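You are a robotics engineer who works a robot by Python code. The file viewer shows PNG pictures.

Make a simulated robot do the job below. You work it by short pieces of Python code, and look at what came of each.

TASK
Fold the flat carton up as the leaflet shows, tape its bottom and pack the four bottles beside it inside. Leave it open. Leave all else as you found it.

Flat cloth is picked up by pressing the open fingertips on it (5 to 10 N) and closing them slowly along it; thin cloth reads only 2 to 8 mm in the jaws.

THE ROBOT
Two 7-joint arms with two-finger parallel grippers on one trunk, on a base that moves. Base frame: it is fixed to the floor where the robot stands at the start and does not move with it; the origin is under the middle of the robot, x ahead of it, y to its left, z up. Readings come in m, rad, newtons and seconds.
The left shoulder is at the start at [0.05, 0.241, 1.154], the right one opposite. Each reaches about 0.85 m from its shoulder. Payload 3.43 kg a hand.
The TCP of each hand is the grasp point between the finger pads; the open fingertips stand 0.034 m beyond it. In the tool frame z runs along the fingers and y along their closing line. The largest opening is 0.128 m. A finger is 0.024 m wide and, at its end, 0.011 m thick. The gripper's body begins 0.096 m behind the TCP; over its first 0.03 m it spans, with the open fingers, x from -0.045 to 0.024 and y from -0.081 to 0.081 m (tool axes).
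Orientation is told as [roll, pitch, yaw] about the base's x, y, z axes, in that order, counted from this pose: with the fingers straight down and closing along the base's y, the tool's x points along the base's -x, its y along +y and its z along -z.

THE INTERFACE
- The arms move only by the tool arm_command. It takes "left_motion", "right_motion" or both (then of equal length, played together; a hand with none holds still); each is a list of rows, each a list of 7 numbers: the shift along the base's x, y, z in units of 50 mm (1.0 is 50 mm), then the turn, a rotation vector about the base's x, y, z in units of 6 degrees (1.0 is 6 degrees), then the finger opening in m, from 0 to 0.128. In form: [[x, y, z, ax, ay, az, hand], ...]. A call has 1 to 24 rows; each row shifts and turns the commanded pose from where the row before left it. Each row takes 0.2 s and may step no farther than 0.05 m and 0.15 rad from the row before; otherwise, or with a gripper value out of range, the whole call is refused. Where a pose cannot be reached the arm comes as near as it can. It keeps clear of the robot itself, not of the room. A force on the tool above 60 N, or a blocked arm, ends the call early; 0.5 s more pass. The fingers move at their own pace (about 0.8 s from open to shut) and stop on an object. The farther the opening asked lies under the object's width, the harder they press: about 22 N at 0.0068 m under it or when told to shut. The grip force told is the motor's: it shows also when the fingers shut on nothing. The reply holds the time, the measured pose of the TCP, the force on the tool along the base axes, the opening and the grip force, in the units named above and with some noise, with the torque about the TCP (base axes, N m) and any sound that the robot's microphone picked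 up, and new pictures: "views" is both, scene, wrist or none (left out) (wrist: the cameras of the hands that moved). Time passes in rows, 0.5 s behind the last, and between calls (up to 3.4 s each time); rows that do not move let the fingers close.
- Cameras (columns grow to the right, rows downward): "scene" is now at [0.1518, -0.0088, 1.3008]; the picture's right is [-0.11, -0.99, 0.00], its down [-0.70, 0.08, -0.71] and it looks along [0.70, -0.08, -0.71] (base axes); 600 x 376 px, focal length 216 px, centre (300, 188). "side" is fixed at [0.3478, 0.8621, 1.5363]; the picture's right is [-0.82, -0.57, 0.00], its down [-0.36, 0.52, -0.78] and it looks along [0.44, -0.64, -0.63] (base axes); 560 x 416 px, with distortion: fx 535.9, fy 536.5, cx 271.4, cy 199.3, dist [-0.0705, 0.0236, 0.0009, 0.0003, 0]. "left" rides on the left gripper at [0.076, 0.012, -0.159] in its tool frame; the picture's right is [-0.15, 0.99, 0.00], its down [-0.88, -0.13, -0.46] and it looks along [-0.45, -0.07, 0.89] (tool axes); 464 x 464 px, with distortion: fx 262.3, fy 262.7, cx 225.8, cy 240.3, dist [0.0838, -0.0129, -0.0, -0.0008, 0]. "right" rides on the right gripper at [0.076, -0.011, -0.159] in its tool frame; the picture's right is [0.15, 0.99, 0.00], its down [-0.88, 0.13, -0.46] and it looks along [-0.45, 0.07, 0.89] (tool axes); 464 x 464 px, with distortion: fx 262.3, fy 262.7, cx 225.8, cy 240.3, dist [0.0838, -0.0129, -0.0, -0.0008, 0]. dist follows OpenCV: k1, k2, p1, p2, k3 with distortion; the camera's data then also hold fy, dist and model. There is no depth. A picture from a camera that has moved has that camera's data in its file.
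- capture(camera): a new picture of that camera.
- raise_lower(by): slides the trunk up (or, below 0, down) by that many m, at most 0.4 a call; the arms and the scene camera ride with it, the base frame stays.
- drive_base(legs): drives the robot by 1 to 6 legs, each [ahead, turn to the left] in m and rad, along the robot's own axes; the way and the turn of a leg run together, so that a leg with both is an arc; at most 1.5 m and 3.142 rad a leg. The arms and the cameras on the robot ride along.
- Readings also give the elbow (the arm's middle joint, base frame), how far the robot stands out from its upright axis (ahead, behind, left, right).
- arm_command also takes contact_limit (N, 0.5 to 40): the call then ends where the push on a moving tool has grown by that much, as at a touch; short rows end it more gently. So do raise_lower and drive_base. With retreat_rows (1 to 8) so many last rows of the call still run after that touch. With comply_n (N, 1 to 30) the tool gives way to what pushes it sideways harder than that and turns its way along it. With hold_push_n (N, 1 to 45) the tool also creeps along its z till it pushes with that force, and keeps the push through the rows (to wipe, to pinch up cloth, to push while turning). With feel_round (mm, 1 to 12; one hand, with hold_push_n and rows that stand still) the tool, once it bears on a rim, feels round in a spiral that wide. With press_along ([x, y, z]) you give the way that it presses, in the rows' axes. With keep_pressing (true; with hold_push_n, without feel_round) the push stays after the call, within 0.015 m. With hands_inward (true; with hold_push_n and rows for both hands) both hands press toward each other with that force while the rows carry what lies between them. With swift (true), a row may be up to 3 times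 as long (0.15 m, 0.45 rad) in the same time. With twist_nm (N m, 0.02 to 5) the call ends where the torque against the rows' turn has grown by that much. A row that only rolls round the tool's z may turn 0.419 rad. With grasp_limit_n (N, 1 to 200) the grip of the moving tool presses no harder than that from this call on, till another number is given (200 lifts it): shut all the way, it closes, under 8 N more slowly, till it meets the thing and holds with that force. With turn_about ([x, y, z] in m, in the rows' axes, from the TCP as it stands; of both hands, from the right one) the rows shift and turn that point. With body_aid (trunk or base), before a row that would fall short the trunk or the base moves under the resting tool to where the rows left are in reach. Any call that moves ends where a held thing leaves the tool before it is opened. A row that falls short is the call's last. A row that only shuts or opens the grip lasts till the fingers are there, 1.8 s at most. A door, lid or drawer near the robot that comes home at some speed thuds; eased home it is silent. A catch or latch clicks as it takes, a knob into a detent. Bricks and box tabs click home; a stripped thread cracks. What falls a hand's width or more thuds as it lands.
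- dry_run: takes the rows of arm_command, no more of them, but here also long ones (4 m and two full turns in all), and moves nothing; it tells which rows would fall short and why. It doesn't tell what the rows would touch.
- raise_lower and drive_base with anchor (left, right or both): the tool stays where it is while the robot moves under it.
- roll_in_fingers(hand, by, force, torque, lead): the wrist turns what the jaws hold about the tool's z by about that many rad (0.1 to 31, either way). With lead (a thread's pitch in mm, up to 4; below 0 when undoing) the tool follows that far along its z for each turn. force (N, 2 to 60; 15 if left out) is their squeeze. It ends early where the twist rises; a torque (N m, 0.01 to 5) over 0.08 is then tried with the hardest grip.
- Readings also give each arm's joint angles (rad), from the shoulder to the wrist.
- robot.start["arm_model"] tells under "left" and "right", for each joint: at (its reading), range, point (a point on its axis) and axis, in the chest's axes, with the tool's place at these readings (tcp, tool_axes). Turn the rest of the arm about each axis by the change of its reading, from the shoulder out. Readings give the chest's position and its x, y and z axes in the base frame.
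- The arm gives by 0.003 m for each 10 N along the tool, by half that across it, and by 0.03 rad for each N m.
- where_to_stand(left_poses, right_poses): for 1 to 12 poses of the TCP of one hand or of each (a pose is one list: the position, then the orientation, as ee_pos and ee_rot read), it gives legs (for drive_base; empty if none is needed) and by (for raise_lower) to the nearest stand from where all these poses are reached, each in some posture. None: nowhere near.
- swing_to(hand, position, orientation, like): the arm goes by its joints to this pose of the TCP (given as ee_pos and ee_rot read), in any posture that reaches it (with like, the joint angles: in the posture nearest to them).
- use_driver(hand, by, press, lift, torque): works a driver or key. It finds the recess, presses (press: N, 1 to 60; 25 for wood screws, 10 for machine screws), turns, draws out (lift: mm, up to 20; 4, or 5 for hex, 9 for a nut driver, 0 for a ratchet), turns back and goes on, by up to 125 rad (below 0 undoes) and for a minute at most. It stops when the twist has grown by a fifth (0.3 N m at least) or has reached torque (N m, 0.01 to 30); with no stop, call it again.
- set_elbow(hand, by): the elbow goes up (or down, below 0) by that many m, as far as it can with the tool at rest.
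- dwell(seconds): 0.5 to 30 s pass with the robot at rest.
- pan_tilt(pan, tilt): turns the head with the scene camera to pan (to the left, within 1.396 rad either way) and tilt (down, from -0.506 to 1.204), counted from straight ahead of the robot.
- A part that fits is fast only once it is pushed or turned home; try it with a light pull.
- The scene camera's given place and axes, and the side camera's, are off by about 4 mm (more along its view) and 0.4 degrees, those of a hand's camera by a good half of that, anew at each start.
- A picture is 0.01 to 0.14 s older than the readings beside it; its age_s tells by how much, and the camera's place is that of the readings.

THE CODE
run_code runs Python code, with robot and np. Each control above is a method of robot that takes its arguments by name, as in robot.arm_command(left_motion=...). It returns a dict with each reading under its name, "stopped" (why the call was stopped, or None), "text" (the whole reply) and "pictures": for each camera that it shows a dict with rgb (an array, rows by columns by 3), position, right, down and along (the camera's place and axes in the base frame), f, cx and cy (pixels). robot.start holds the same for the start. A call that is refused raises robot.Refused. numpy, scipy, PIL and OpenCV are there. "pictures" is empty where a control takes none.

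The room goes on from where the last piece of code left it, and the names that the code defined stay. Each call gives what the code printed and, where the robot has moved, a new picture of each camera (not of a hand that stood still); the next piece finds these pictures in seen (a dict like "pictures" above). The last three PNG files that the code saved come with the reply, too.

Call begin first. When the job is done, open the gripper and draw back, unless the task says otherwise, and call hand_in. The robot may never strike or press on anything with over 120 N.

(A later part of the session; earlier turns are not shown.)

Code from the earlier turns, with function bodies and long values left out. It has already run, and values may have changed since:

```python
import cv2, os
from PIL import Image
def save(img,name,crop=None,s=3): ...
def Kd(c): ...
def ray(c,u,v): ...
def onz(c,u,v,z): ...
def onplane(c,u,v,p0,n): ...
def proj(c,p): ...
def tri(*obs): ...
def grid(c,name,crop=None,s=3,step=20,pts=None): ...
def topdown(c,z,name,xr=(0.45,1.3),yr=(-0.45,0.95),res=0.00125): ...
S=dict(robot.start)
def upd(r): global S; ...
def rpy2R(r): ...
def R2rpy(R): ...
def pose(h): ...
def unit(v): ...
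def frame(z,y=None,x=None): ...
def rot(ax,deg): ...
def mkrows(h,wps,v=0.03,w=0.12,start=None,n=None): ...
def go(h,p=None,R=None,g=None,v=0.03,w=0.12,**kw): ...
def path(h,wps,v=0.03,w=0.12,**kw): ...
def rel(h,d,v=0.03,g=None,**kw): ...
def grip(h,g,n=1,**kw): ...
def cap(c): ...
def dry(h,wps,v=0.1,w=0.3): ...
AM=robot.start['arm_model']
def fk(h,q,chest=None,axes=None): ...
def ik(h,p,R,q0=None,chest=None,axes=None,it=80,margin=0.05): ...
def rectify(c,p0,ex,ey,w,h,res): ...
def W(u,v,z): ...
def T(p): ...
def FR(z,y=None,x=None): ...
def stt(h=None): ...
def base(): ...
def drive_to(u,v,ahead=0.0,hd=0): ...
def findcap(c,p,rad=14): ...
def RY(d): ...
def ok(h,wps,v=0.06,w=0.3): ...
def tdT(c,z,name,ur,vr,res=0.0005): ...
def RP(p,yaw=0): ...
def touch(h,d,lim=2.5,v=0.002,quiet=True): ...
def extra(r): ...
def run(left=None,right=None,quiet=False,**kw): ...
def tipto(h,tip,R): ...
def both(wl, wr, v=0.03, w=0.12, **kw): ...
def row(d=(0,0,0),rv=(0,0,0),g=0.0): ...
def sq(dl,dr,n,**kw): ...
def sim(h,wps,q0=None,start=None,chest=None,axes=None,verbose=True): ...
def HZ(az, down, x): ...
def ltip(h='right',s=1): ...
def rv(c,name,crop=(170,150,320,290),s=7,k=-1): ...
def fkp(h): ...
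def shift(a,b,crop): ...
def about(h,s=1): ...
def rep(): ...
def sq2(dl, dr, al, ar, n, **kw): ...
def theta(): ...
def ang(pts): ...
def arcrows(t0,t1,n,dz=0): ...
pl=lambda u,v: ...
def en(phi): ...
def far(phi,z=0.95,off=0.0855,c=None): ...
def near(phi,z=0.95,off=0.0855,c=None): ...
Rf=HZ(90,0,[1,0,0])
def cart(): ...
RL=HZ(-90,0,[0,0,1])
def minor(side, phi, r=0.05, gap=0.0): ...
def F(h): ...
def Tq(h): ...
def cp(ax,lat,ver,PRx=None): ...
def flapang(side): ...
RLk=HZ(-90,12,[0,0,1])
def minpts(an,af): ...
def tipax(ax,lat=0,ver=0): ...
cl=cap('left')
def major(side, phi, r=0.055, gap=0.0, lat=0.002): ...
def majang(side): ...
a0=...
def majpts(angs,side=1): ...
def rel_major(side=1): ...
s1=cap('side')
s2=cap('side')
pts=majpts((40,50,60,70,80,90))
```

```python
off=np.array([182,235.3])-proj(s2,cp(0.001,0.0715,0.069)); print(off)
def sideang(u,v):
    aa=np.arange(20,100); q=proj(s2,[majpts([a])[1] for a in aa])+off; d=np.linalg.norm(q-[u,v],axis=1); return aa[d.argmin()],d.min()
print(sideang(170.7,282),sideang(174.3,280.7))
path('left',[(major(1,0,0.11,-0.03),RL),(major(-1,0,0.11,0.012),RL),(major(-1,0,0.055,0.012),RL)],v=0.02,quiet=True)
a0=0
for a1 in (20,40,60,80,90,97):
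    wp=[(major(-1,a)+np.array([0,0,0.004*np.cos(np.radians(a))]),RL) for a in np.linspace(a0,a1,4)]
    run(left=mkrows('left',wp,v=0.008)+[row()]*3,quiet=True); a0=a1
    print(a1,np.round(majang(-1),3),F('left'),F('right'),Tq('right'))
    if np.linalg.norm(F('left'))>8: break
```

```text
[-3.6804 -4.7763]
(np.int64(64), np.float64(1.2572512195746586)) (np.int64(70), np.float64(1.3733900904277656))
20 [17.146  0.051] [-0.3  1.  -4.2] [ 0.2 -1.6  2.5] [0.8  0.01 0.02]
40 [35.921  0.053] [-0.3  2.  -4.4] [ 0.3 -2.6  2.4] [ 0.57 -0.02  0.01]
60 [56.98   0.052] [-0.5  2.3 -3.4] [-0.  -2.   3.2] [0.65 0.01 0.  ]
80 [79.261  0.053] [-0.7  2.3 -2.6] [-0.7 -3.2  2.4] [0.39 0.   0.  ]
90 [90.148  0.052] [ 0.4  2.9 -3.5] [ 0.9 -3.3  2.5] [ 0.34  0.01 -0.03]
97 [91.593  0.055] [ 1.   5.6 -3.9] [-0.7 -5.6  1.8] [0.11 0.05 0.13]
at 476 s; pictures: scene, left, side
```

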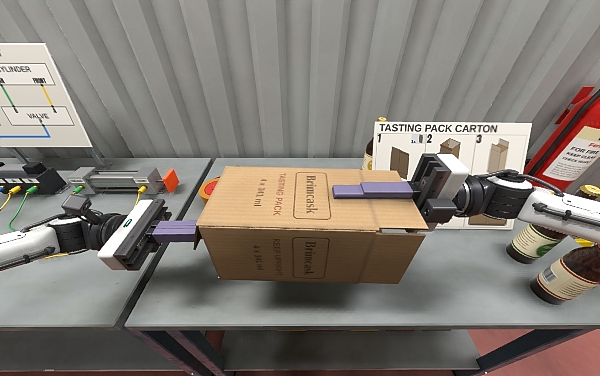

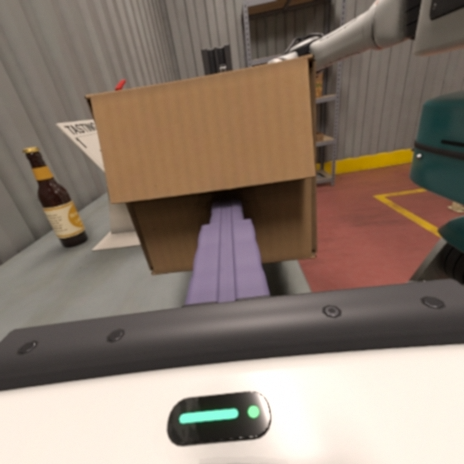

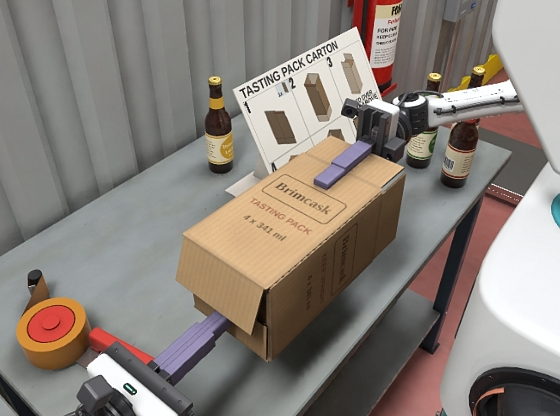

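```python
path('left',[(major(-1,a,0.053),RL) for a in (88,75,62)]+[(tipax(0.06,0.002,-0.015),RL),(tipax(0.05,0.002,0.0),RL)],v=0.008,quiet=True)
run(left=mkrows('left',[(tipax(0.0,0.002,0),RL)],v=0.005)+[row()]*3,quiet=True); print(F('left'),F('right'))
for i in range(5):
    if F('left')[1]>9: break
    run(left=[row((0,-0.002,0))]+[row()]*3,quiet=True); print(F('left'),F('right'))
c0=cap('left')
for i in range(4):
    upd(robot.dwell(seconds=30)); print(F('left'),end=' ')
go('left',tipax(0.08,0.002,0),RL,v=0.008,quiet=True)
s3=cap('side'); grid(s3,'a.png',(150,210,300,380),5,20)
```

```text
[-0.3  3.   0.6] [-0.5 -3.8 -2.4]
[-0.4  3.6 -0.6] [ 0.9 -2.6 -1.8]
[0.  4.5 0.9] [-0.1 -4.1 -2.1]
[-1.1  3.8 -0.7] [ 0.  -4.1 -1.3]
[-0.4  9.2 -0.2] [ 0.7 -8.2 -1.5]
[0.6 7.9 0.1] [-1.2  8.3 -0.3] [-1.3  7.2 -1.3] [-0.6  8.5 -0.2]
at 607 s; pictures: scene, left, side, a.png
```

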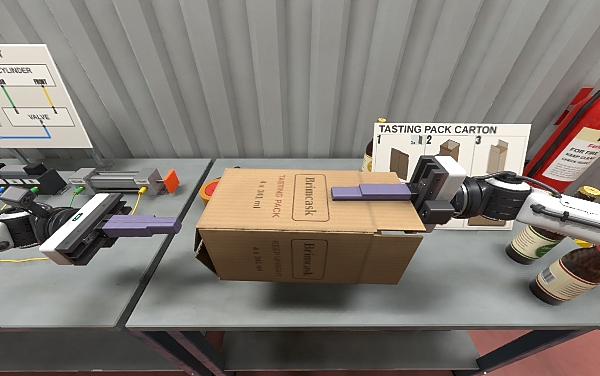

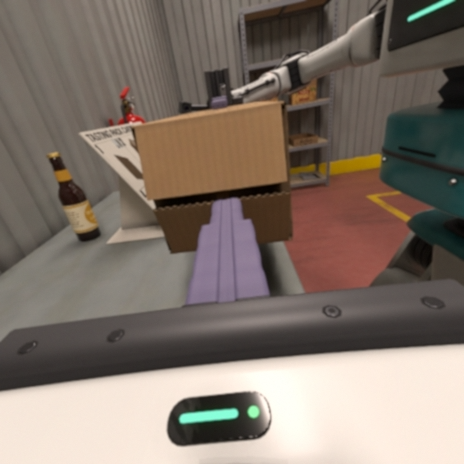

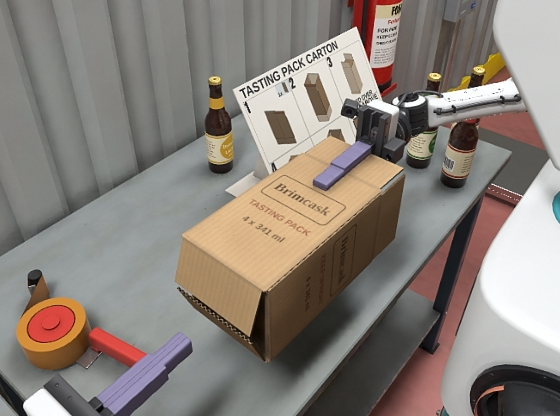

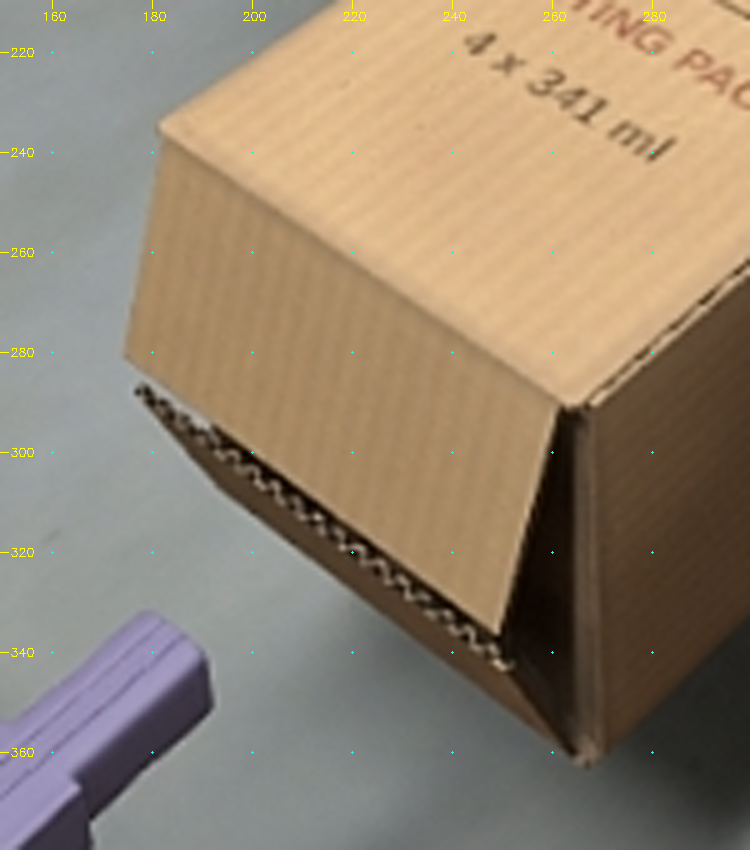

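```python
go('left',W(0.60,0.76,1.02),RL,0.05,quiet=True)
go('right',W(0.602,0.28,1.20),Rf,v=0.015)
RG=HZ(10,20,[0,0,1])
tipG=np.array([0.8103,0.6569,0.8175]); PG=W(*tipG)-0.034*RG[:,2]
def sols(h,p,R,n=40,chest=None,axes=None):
    rg=np.array(AM[h]['range']); out=[]; rs=np.random.RandomState(0)
    for i in range(n):
        q,e=ik(h,p,R,rs.uniform(rg[:,0],rg[:,1]),chest,axes)
        if e<1e-3:
            pts=fk(h,q,chest,axes)[2]; m=np.min(np.minimum(q-rg[:,0],rg[:,1]-q)); out.append((m,q,T(pts[3])))
    out.sort(key=lambda t:-t[0])
    for m,q,el in out[:8]: print(round(m,2),np.round(q,2),np.round(el,2))
    return out
o=sols('left',PG,RG)
wp=[(W(0.64,0.76,1.02),HZ(-60,10,[0,0,1])),(W(0.72,0.74,1.0),HZ(-25,15,[0,0,1])),(PG+[0,0,0.10],RG),(PG,RG)]
sim('left',wp); ok('left',wp)
```

```text
right uvz [0.6014 0.2816 1.2025] z [0.001 1.    0.   ] y [ 0.002  0.    -1.   ] F [ 0.2  0.5 -1.1] T [-0.11  0.03  0.02] w 0.0029 gf 21.6 q [ 1.63  1.29 -1.44  1.88 -0.04  0.98  0.21]
0.66 [ 0.22  0.42 -0.59  1.86 -0.5  -1.   -2.1 ] [0.32 0.79 0.86]
0.66 [ 0.39  0.59 -0.85  1.86 -0.45 -1.11 -1.86] [0.36 0.83 0.9 ]
0.66 [ 0.27  0.49 -0.68  1.86 -0.49 -1.04 -2.01] [0.33 0.81 0.88]
0.66 [ 0.62  0.71 -1.16  1.86 -0.38 -1.2  -1.63] [0.39 0.86 0.94]
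0.66 [ 0.84  0.75 -1.44  1.86 -0.31 -1.26 -1.46] [0.42 0.87 0.98]
0.62 [ 0.11  0.21 -0.37  1.86 -0.52 -0.88 -2.36] [0.29 0.73 0.84]
0.54 [ 0.08  0.14 -0.31  1.86 -0.52 -0.84 -2.45] [0.29 0.71 0.84]
0.24 [ 0.1   0.2  -0.35  1.86  2.62  0.87  0.76] [0.29 0.73 0.84]
[ 1.35  1.66 -1.62  1.8  -0.05  0.88 -1.78] err 0.000 elbow [0.23 0.98 1.14] wrist [0.52 0.96 1.06]
[ 1.34  1.57 -1.63  2.15  0.01 -0.15 -1.7 ] err 0.000 elbow [0.26 0.98 1.14] wrist [0.51 0.84 1.06]
[ 1.24  0.83 -1.64  2.06 -0.02 -1.39 -1.46] err 0.000 elbow [0.45 0.89 1.07] wrist [0.56 0.61 1.01]
[ 1.07  0.75 -1.73  1.86 -0.24 -1.3  -1.29] err 0.000 elbow [0.45 0.87 1.02] wrist [0.56 0.61 0.91]
every row is in reach
at 611 s; pictures: scene, right, left, side
```

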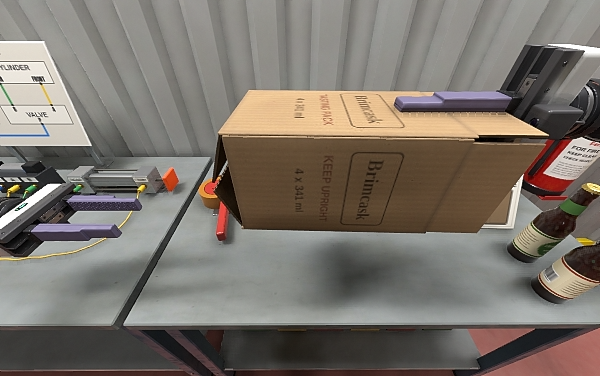

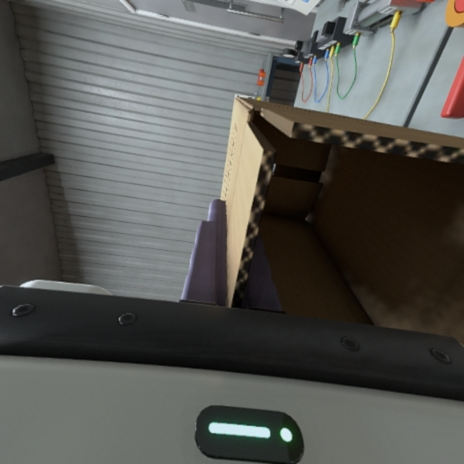

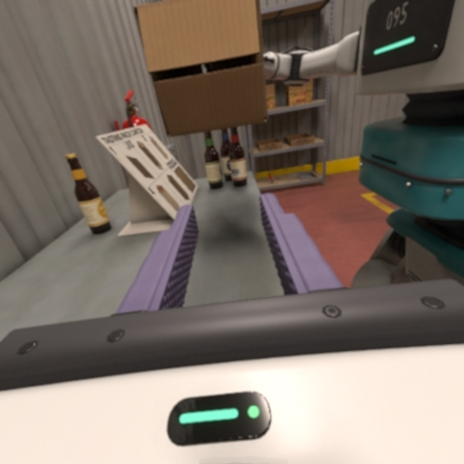

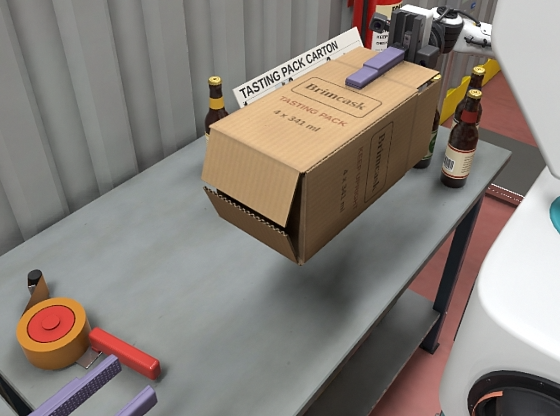

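```python
wp=[(W(0.64,0.76,1.0),HZ(-60,10,[0,0,1])),(W(0.72,0.74,0.96),HZ(-25,15,[0,0,1])),(PG+[0,0,0.065],RG)]
if ok('left',wp): path('left',wp,v=0.02,w=0.08)
cl=cap('left')
hp=[W(0.828,0.660,0.845),W(0.708,0.639,0.845),W(1.0,0.654,0.853),W(*tipG)]
grid(cl,'a.png',(130,90,330,290),5,20,hp); print(T(S['left_elbow']))
```

```text
every row is in reach
left uvz [0.7772 0.6546 0.8954] z [ 0.924  0.165 -0.346] y [ 0.176 -0.984 -0.002] F [ 0.2  0.5 -0.2] T [0. 0. 0.] w 0.0502 gf 0.3 q [ 0.49  0.65 -0.83  2.01 -0.29 -1.24 -1.96]
[0.3741 0.8481 0.9206]
at 618 s; pictures: scene, left, side, a.png
```

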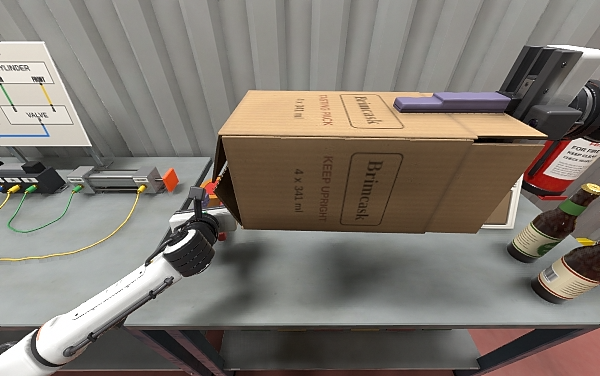

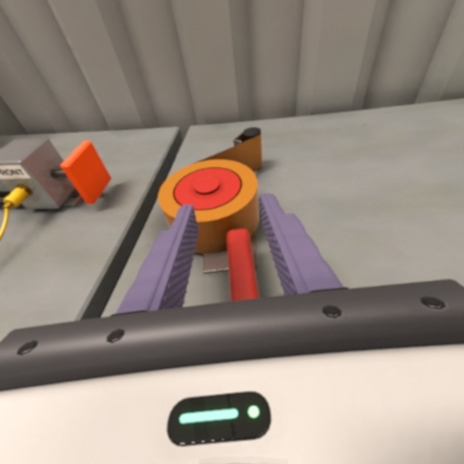

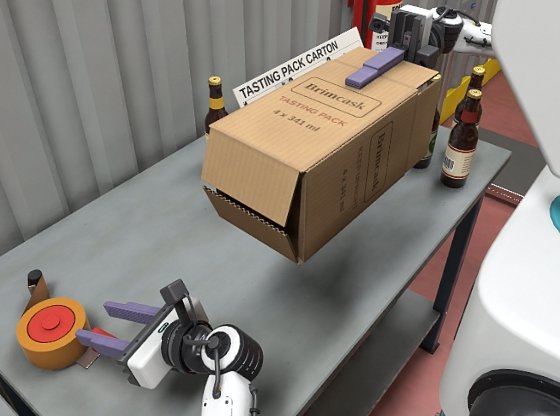

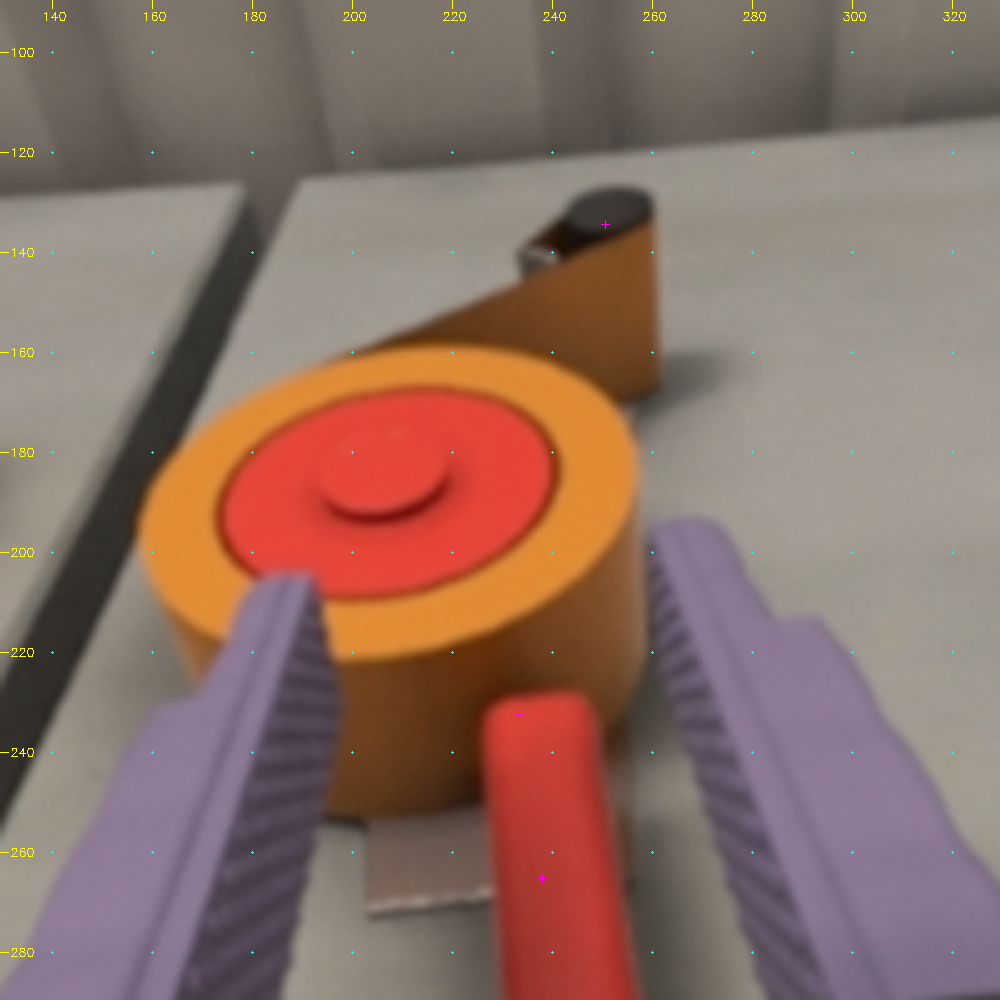

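```python
r=upd(robot.set_elbow(hand='left',by=0.12)); extra(r); print(T(S['left_elbow']))
go('left',PG+W(0,-0.001,0),RG,v=0.008,contact_limit=4)
grip('left',0.0,3)
GRIP=pose('left'); GRIPq=list(S['left_joint angles']); clG=cap('left')
rel('left',[0,0,0.06],v=0.008); print(T(S['left_elbow']))
cl=cap('left')
Image.fromarray(cv2.resize(np.hstack([clG['rgb'][60:290,120:330],cl['rgb'][60:290,120:330]]),None,fx=3,fy=3,interpolation=cv2.INTER_CUBIC)).save('a.png')
```

```text
[0.4446 0.8867 1.0397]
left uvz [0.7781 0.6471 0.8277] z [ 0.924  0.164 -0.346] y [ 0.177 -0.984  0.005] F [ 1.1 -0.3  0.3] T [ 0.01 -0.01  0.  ] w 0.0502 gf 0.0 q [ 0.99  0.75 -1.63  1.85 -0.26 -1.3  -1.35]
left uvz [0.7782 0.6471 0.8275] z [ 0.923  0.167 -0.346] y [ 0.178 -0.984  0.   ] F [-0.3 -0.8  0.5] T [ 0.1   0.01 -0.06] w 0.022 gf 21.7 q [ 0.99  0.75 -1.63  1.85 -0.26 -1.3  -1.35]
left uvz [0.779  0.6479 0.89  ] z [ 0.923  0.166 -0.347] y [ 0.179 -0.984  0.006] F [-0.6  0.8 -4.7] T [-0.16  0.4   0.  ] w 0.022 gf 21.5 q [ 1.1   0.8  -1.59  2.   -0.12 -1.36 -1.44]
[0.4495 0.8806 1.0339]
at 626 s; pictures: scene, left, side, a.png
```

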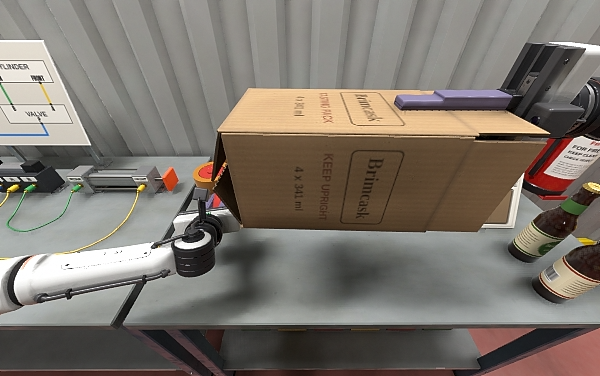

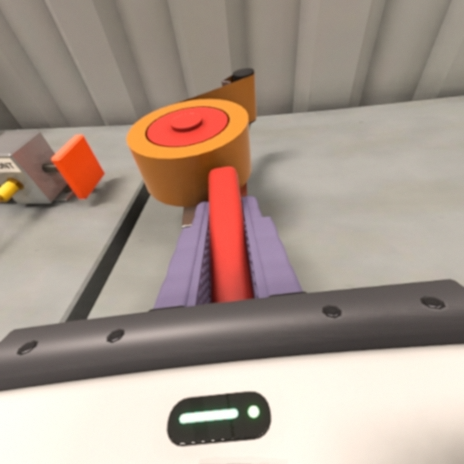

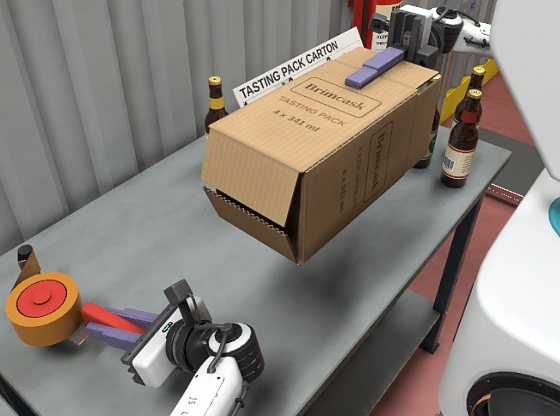

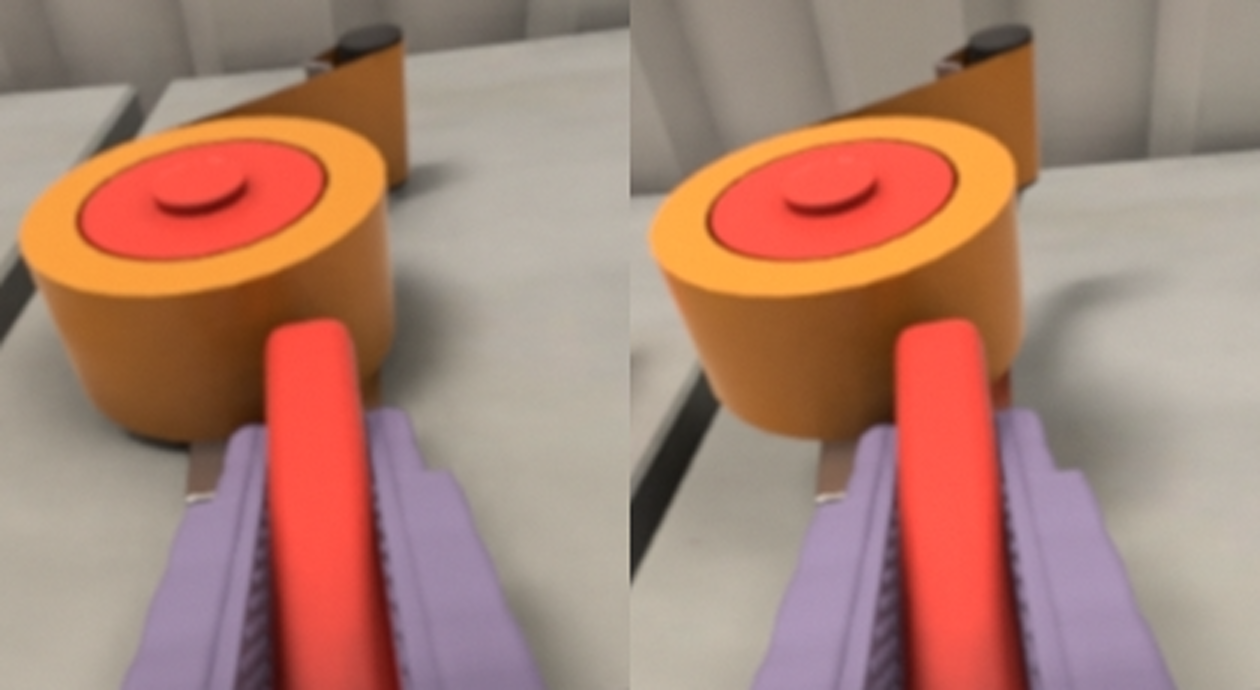

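```python
# gun frame in the tool frame: columns a (roller->handle), b (blade side), c (up)
a_=W(-np.cos(np.radians(10.2)),-np.sin(np.radians(10.2)),0); b_=W(-np.sin(np.radians(10.2)),np.cos(np.radians(10.2)),0)
pG,RGm=GRIP
rt=onz(clG,243.5,73.5,0.854); print(T(rt))
gA=RGm.T@a_; gB=RGm.T@b_; gC=RGm.T@np.array([0,0,1.])
gO=RGm.T@(W(1.0,0.652,0.829)-pG); print(gO,gA,gB,gC)
def gp(a,b,c,PL=None):
    p,R=PL if PL is not None else pose('left'); return p+R@(gO+a*gA+b*gB+c*gC)
def gunpose(roller,aaz,tilt=None):
    # TCP pose for the roller centre at 'roller' (world) with the handle toward azimuth aaz
    R=HZ(aaz+180,20,[0,0,1])
    if tilt is not None: R=tilt@R
    return np.array(roller)-R@gO,R
wp=[gunpose(W(0.95,0.68,1.02),175),gunpose(W(0.82,0.66,1.10),140),gunpose(W(0.62,0.62,1.15),105),gunpose(W(0.46,0.57,1.18),85),gunpose(W(0.45,0.52,1.19),85)]
sim('left',wp); ok('left',wp)
```

```text
[1.0041 0.6508 0.854 ]
[0.0771 0.0347 0.2051] [-0.3455 -0.0009 -0.9384] [ 0.0006 -1.      0.0007] [ 0.9384  0.0003 -0.3455]
[ 1.36  1.41 -1.5   2.3   0.28 -0.83 -1.79] err 0.000 elbow [0.31 0.97 1.12] wrist [0.51 0.75 1.1 ]
[-0.07  2.39 -0.61  1.85  0.93  0.9  -2.17] err 0.000 elbow [0.27 0.89 1.36] wrist [0.5  0.97 1.18]
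[-0.21  2.33 -0.52  1.39  0.55  1.66 -2.06] err 0.000 elbow [0.3  0.9  1.34] wrist [0.54 1.05 1.23]
[-0.08  2.41 -0.51  1.57  0.41  1.85 -2.14] err 0.000 elbow [0.28 0.88 1.36] wrist [0.53 1.01 1.26]
[ 0.    2.5  -0.5   1.76  0.47  1.74 -2.12] err 0.000 elbow [0.26 0.86 1.38] wrist [0.52 0.96 1.27]
every row is in reach
at 626 s; pictures: scene, side
```

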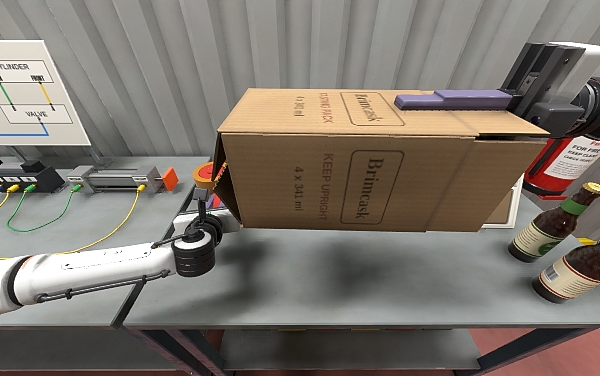

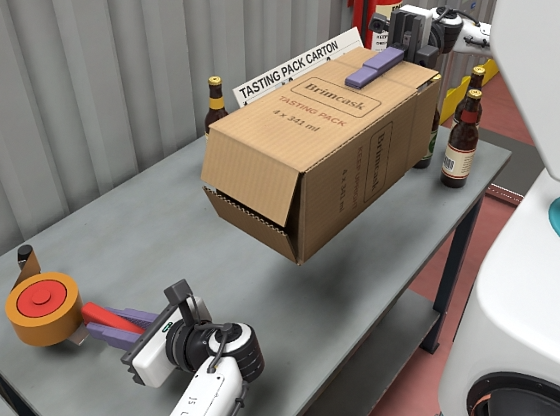

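```python
wp=[gunpose(W(0.98,0.66,0.93),175),gunpose(W(0.94,0.64,0.94),155),gunpose(W(0.87,0.63,0.95),135),gunpose(W(0.74,0.62,0.97),110),gunpose(W(0.58,0.62,1.05),95),gunpose(W(0.46,0.60,1.15),85),gunpose(W(0.45,0.52,1.19),85)]
sim('left',wp)
if ok('left',wp):
    for w_ in wp:
        path('left',[w_],v=0.02,w=0.08,quiet=True); print(np.round(S['left_joint angles'],2),np.round(T(S['left_elbow']),2))
r=upd(robot.pan_tilt(pan=0.5,tilt=0.55)); sc=r['pictures']['scene']
q=proj(sc,gp(0,0,0)); print(q,T(sc['position']))
grid(sc,'a.png',(q[0]-90,q[1]-90,q[0]+60,q[1]+60),7,20,[gp(0,0,0.025),gp(0,0,-0.025)])
```

```text
[ 1.19  1.22 -1.6   2.12 -0.08 -0.82 -1.54] err 0.000 elbow [0.36 0.96 1.09] wrist [0.54 0.73 1.01]
[ 1.32  1.45 -1.69  1.92 -0.02 -0.06 -1.7 ] err 0.000 elbow [0.3  0.98 1.12] wrist [0.55 0.86 1.02]
[ 1.48  1.45 -1.81  1.55 -0.14  0.64 -1.67] err 0.000 elbow [0.3  0.98 1.13] wrist [0.58 0.97 1.03]
[ 1.5   1.3  -1.8   1.1  -0.19  1.36 -1.78] err 0.000 elbow [0.34 0.96 1.13] wrist [0.62 1.05 1.05]
[ 1.68  1.49 -1.73  1.27 -0.33  1.68 -1.65] err 0.000 elbow [0.29 0.98 1.14] wrist [0.58 1.06 1.13]
[ 1.87  1.61 -1.56  1.49 -0.32  1.86 -1.35] err 0.000 elbow [0.25 0.98 1.14] wrist [0.53 1.04 1.23]
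[ 1.93  1.61 -1.49  1.76 -0.28  1.65 -1.14] err 0.000 elbow [0.25 0.98 1.14] wrist [0.52 0.96 1.27]
every row is in reach
[ 1.18  1.22 -1.59  2.13 -0.09 -0.84 -1.53] [0.36 0.95 1.09]
[ 1.3   1.45 -1.68  1.92 -0.07 -0.07 -1.65] [0.3  0.98 1.12]
[ 1.43  1.44 -1.79  1.54 -0.12  0.64 -1.71] [0.3  0.98 1.14]
[ 1.45  1.3  -1.75  1.09 -0.21  1.36 -1.79] [0.34 0.97 1.13]
[ 1.59  1.49 -1.64  1.26 -0.33  1.68 -1.66] [0.29 0.98 1.14]
[ 1.72  1.62 -1.43  1.51 -0.32  1.84 -1.35] [0.25 0.98 1.14]
[ 1.76  1.62 -1.34  1.77 -0.27  1.64 -1.16] [0.24 0.98 1.15]
[309.5559 243.97  ] [0.3419 0.4737 1.3084]
at 639 s; pictures: scene, left, side, a.png
```

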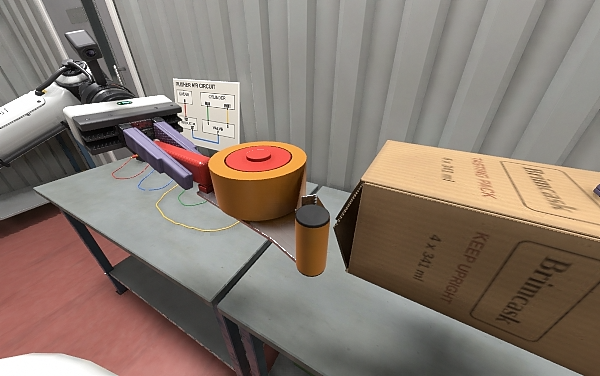

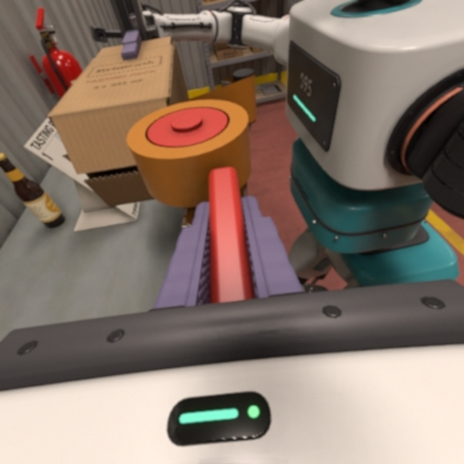

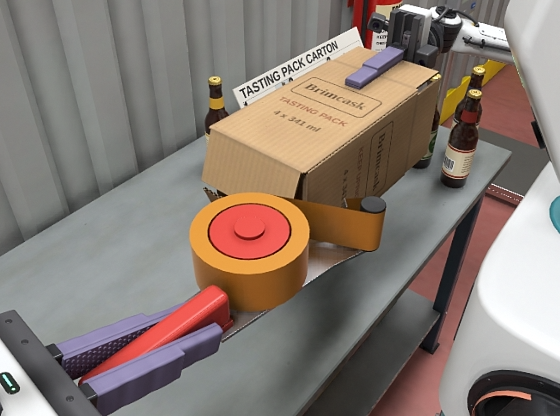

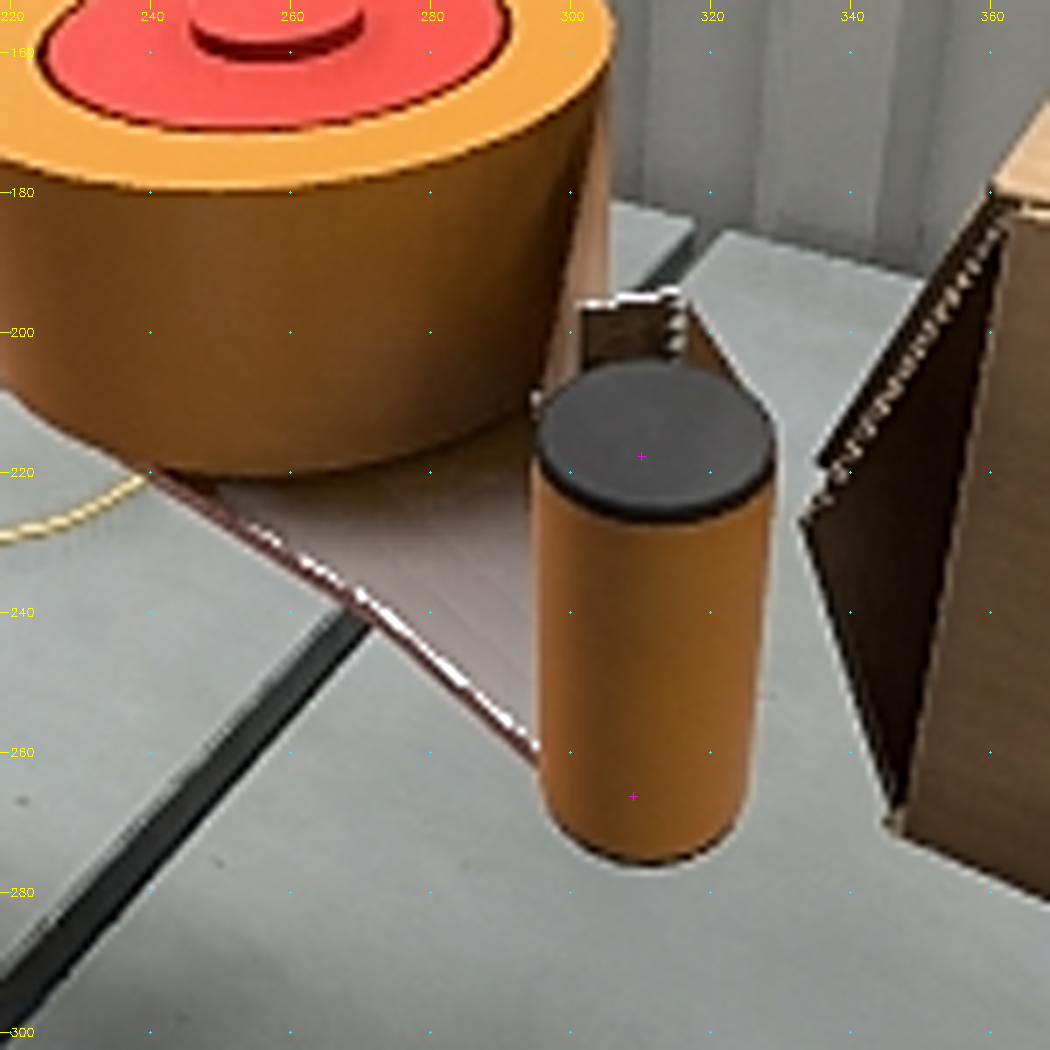

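```python
w_=gunpose(W(0.45,0.50,1.19),85,rot(W(0,1,0),-38))
if ok('left',[w_]): path('left',[w_],v=0.015,w=0.08)
r=upd(robot.pan_tilt(pan=0.3,tilt=0.65)); sc=r['pictures']['scene']
p,R=pose('left'); res=0.00012
def gview(c,cz,name,a0=-0.03,a1=0.09,b0=-0.03,b1=0.075,res=0.00012):
    p,R=pose('left')
    im=rectify(c,gp(a1,b1,cz),-R@gB,-R@gA,b1-b0,a1-a0,res)
    for a in np.arange(np.ceil(a0*100)/100,a1,0.01):
        y=int((a1-a)/res); cv2.putText(im,'a%.2f'%a,(0,y+4),0,0.4,(255,255,0),1)
        for b in np.arange(np.ceil(b0*100)/100,b1,0.01):
            cv2.drawMarker(im,(int((b1-b)/res),y),(0,255,255),cv2.MARKER_CROSS,5,1)
    for b in np.arange(np.ceil(b0*100)/100,b1,0.01): cv2.putText(im,'b%.2f'%b,(int((b1-b)/res)-18,12),0,0.4,(255,255,0),1)
    Image.fromarray(im).save(name)
gview(sc,0.027,'a.png')
```

```text
every row is in reach
left uvz [0.4944 0.7161 1.2222] z [ 0.142 -0.935 -0.324] y [-0.788  0.091 -0.609] F [-0.5  0.9 -3.7] T [0.47 0.05 0.  ] w 0.022 gf 22.0 q [ 1.84  1.73 -1.25  1.93 -0.31  1.43 -1.6 ]
at 642 s; pictures: scene, left, side, a.png
```

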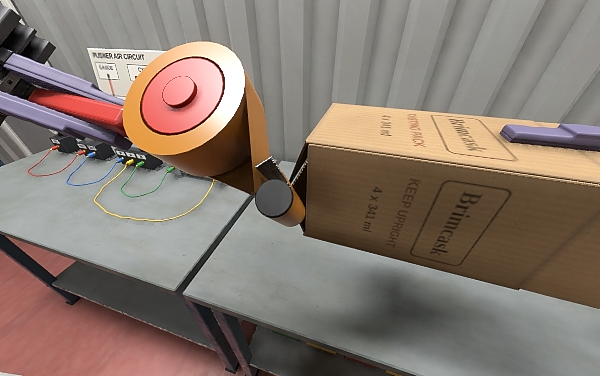

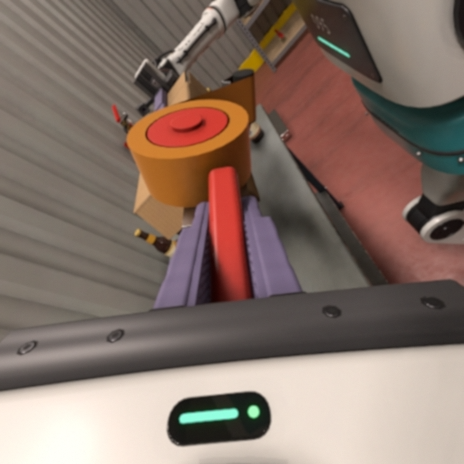

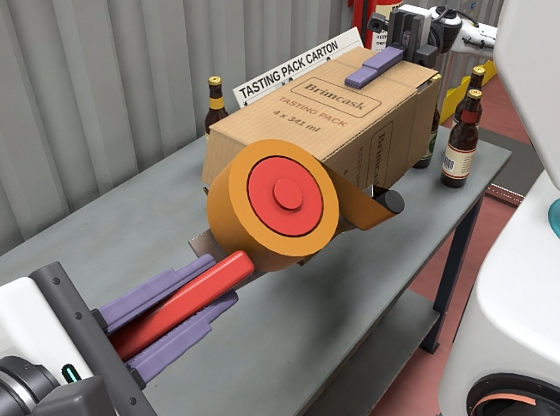

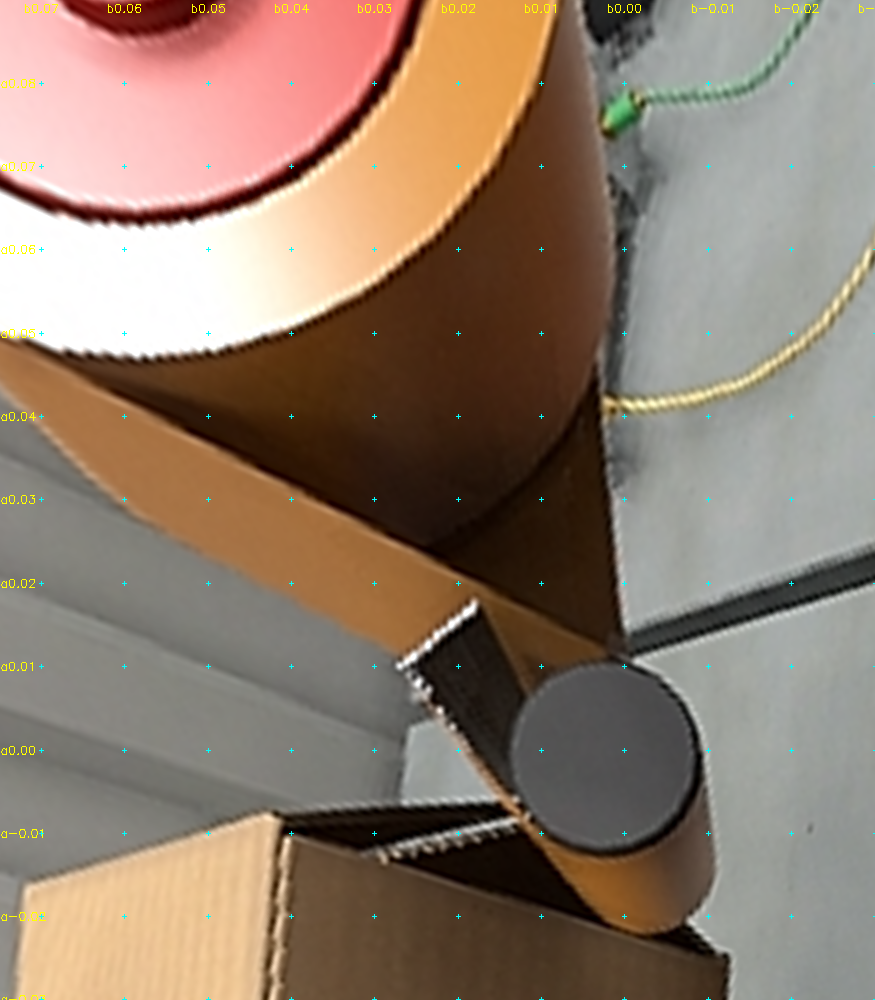

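```python
gO=gO+0.002*gB-0.001*gA+0.001*gC
ZS=1.05
def place(dl):
    al=np.interp(dl,[-40,-25,15,70,90],[114,106,88,60,50]); Bu=np.interp(dl,[-40,-25,15,70,90],[0.53,0.55,0.64,0.80,0.84]); Bv=np.interp(dl,[-25,15,70,90],[0.50,0.50,0.48,0.47])
    return al,np.array([Bu,Bv,ZS])
VER=0.0
def poses(ax,lat,dl,ver=None):
    ver=VER if ver is None else ver
    al,B=place(dl); n=np.array([np.cos(np.radians(al)),np.sin(np.radians(al)),0]); x=np.array([n[1],-n[0],0])
    Rr_=HZ(al,0,x); pr=W(*(B-0.226*n+[0,0,0.0685]))
    pl,Rl_=gunpose(W(*(B+ax*n+lat*x+[0,0,ver])),al+dl)
    return (pl,Rl_),(pr,Rr_)
test=[(0.08,0.06,15),(0.01,-0.07,15),(0.0,-0.08,45),(-0.07,-0.08,70),(-0.07,-0.08,35),(0.08,0.11,-25),(-0.05,0.08,-25),(0.01,0.07,15)]
w0=gunpose(W(0.52,0.66,1.12),95)
print('left'); sim('left',[w0]+[poses(*t)[0] for t in test])
print('right'); sim('right',[poses(*t)[1] for t in test])
upd(robot.pan_tilt(pan=0.1,tilt=0.65))
```

```text
left
[ 1.64  1.63 -1.43  1.28 -0.37  1.88 -1.47] err 0.000 elbow [0.24 0.98 1.14] wrist [0.51 1.1  1.2 ]
[ 1.52  1.32 -1.53  1.23 -0.36  1.44 -1.54] err 0.000 elbow [0.34 0.97 1.13] wrist [0.64 1.02 1.13]
[ 1.5   1.76 -1.55  1.93 -0.36  1.19 -1.48] err 0.000 elbow [0.2  0.98 1.14] wrist [0.5  0.95 1.13]
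[ 1.48  1.84 -1.54  2.1  -0.42  0.86 -1.33] err 0.000 elbow [0.18 0.98 1.14] wrist [0.47 0.92 1.13]
[ 1.27  1.85 -1.36  2.45 -0.79  0.34 -0.84] err 0.000 elbow [0.18 0.98 1.16] wrist [0.44 0.82 1.13]
[ 1.48  1.82 -1.53  2.28 -0.48  0.75 -1.26] err 0.000 elbow [0.19 0.98 1.14] wrist [0.46 0.86 1.13]
[ 1.77  0.9  -2.21  0.6   0.    1.96 -1.93] err 0.016 elbow [0.45 0.9  1.17] wrist [0.72 1.03 1.13]
[ 1.86  0.88 -2.19  1.02  0.    1.6  -1.82] err 0.001 elbow [0.45 0.9  1.19] wrist [0.74 0.91 1.13]
[ 2.08  1.25 -2.27  1.44 -0.12  1.18 -1.64] err 0.000 elbow [0.35 0.96 1.18] wrist [0.64 0.95 1.13]
right
[ 1.4   1.25 -1.42  1.8  -0.05  1.   -0.01] err 0.000 elbow [ 0.36 -0.1   1.12] wrist [0.62 0.04 1.12]
[ 1.4   1.25 -1.42  1.8  -0.05  1.   -0.01] err 0.000 elbow [ 0.36 -0.1   1.12] wrist [0.62 0.04 1.12]
[ 1.38  1.33 -1.42  1.94 -0.04  0.66 -0.02] err 0.000 elbow [ 0.33 -0.11  1.12] wrist [0.59 0.05 1.12]
[ 1.37  1.33 -1.42  2.07 -0.03  0.31 -0.03] err 0.000 elbow [ 0.33 -0.11  1.12] wrist [0.57 0.08 1.12]
[ 1.39  1.31 -1.42  1.89 -0.04  0.78 -0.02] err 0.000 elbow [ 0.34 -0.11  1.12] wrist [0.6  0.04 1.12]
[ 1.43  1.07 -1.43  1.59 -0.07  1.34  0.01] err 0.000 elbow [ 0.41 -0.07  1.12] wrist [0.68 0.06 1.12]
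[ 1.43  1.07 -1.43  1.59 -0.07  1.34  0.01] err 0.000 elbow [ 0.41 -0.07  1.12] wrist [0.68 0.06 1.12]
[ 1.4   1.25 -1.42  1.79 -0.05  1.   -0.  ] err 0.000 elbow [ 0.36 -0.1   1.12] wrist [0.62 0.04 1.12]
at 643 s; pictures: scene, side
```

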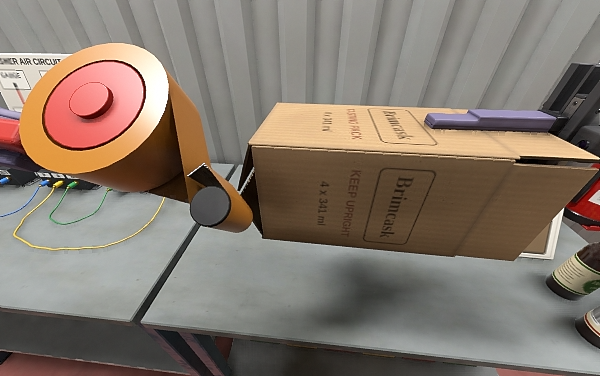

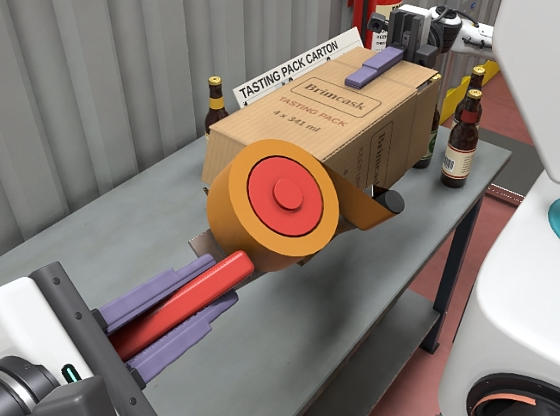

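```python
def place(dl):
    k=[-40,-25,15,70,90]
    return np.interp(dl,k,[115,108,88,58,48]),np.array([np.interp(dl,k,[0.51,0.54,0.65,0.86,0.90]),np.interp(dl,k,[0.50,0.50,0.50,0.465,0.45]),ZS])
test=[(0.08,0.06,15),(0.01,-0.07,15),(0.0,-0.08,45),(-0.07,-0.08,70),(-0.07,-0.08,35),(0.06,0.11,-10),(-0.05,0.11,-25),(0.01,0.07,15)]
sim('left',[w0]+[poses(*t)[0] for t in test])
w1=gunpose(W(0.46,0.62,1.17),88)
if ok('left',[w1,w0]): path('left',[w1,w0],v=0.02,w=0.08,quiet=True)
go('right',*poses(0.08,0.06,15)[1],v=0.015,quiet=True)
go('left',*poses(0.08,0.06,15)[0],v=0.015,w=0.08)
def actual():
    p,R=pose('right'); B=p+0.226*R[:,2]+0.0685*R[:,1]; q=gp(0,0,0)-B; a=pose('left')[1]@gA
    return np.array([q@R[:,2],q@R[:,0],-q@R[:,1]]),np.degrees(np.arctan2(-a@R[:,0],a@R[:,2]))
print(actual())
def views(name='a.png',rad=(70,60,70)):
    ims=[]
    for cn,rd in zip(('side','left','scene'),rad):
        c=cap(cn); q=proj(c,gp(0,0,0)); im=np.pad(c['rgb'],((100,100),(100,100),(0,0))); u,v=int(q[0])+100,int(q[1])+100
        ims.append(cv2.resize(im[v-rd:v+rd,u-rd:u+rd],(500,500),interpolation=cv2.INTER_CUBIC))
    Image.fromarray(np.hstack(ims)).save(name)
views()
```

```text
[ 1.64  1.63 -1.43  1.28 -0.37  1.88 -1.47] err 0.000 elbow [0.24 0.98 1.14] wrist [0.51 1.1  1.2 ]
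[ 1.52  1.29 -1.53  1.18 -0.36  1.45 -1.55] err 0.000 elbow [0.35 0.96 1.13] wrist [0.65 1.02 1.13]
[ 1.5   1.73 -1.54  1.9  -0.36  1.18 -1.47] err 0.000 elbow [0.21 0.98 1.14] wrist [0.51 0.95 1.13]
[ 1.49  1.69 -1.53  1.98 -0.44  0.85 -1.31] err 0.000 elbow [0.23 0.98 1.14] wrist [0.52 0.92 1.13]
[ 1.43  1.59 -1.47  2.24 -0.94  0.4  -0.71] err 0.000 elbow [0.26 0.98 1.14] wrist [0.51 0.82 1.13]
[ 1.45  1.7  -1.5   2.19 -0.49  0.74 -1.24] err 0.000 elbow [0.22 0.98 1.14] wrist [0.5  0.86 1.13]
[ 1.51  1.02 -1.5   0.76 -0.4   1.8  -1.66] err 0.000 elbow [0.42 0.93 1.13] wrist [0.71 1.02 1.13]
[ 1.51  0.92 -1.5   0.94 -0.4   1.67 -1.6 ] err 0.000 elbow [0.45 0.91 1.13] wrist [0.75 0.92 1.13]
[ 1.49  1.28 -1.49  1.4  -0.39  1.24 -1.45] err 0.000 elbow [0.35 0.96 1.13] wrist [0.65 0.95 1.13]
every row is in reach
left uvz [0.6981 0.7998 1.0461] z [ 0.219 -0.913 -0.345] y [-0.973 -0.232 -0.003] F [-0.5  0.7 -4. ] T [0.39 0.2  0.  ] w 0.022 gf 22.1 q [ 1.4   1.28 -1.39  1.18 -0.4   1.45 -1.53]
(array([0.0808, 0.0634, 0.0016]), np.float64(15.60648227394093))
at 652 s; pictures: scene, right, left, side, a.png
```

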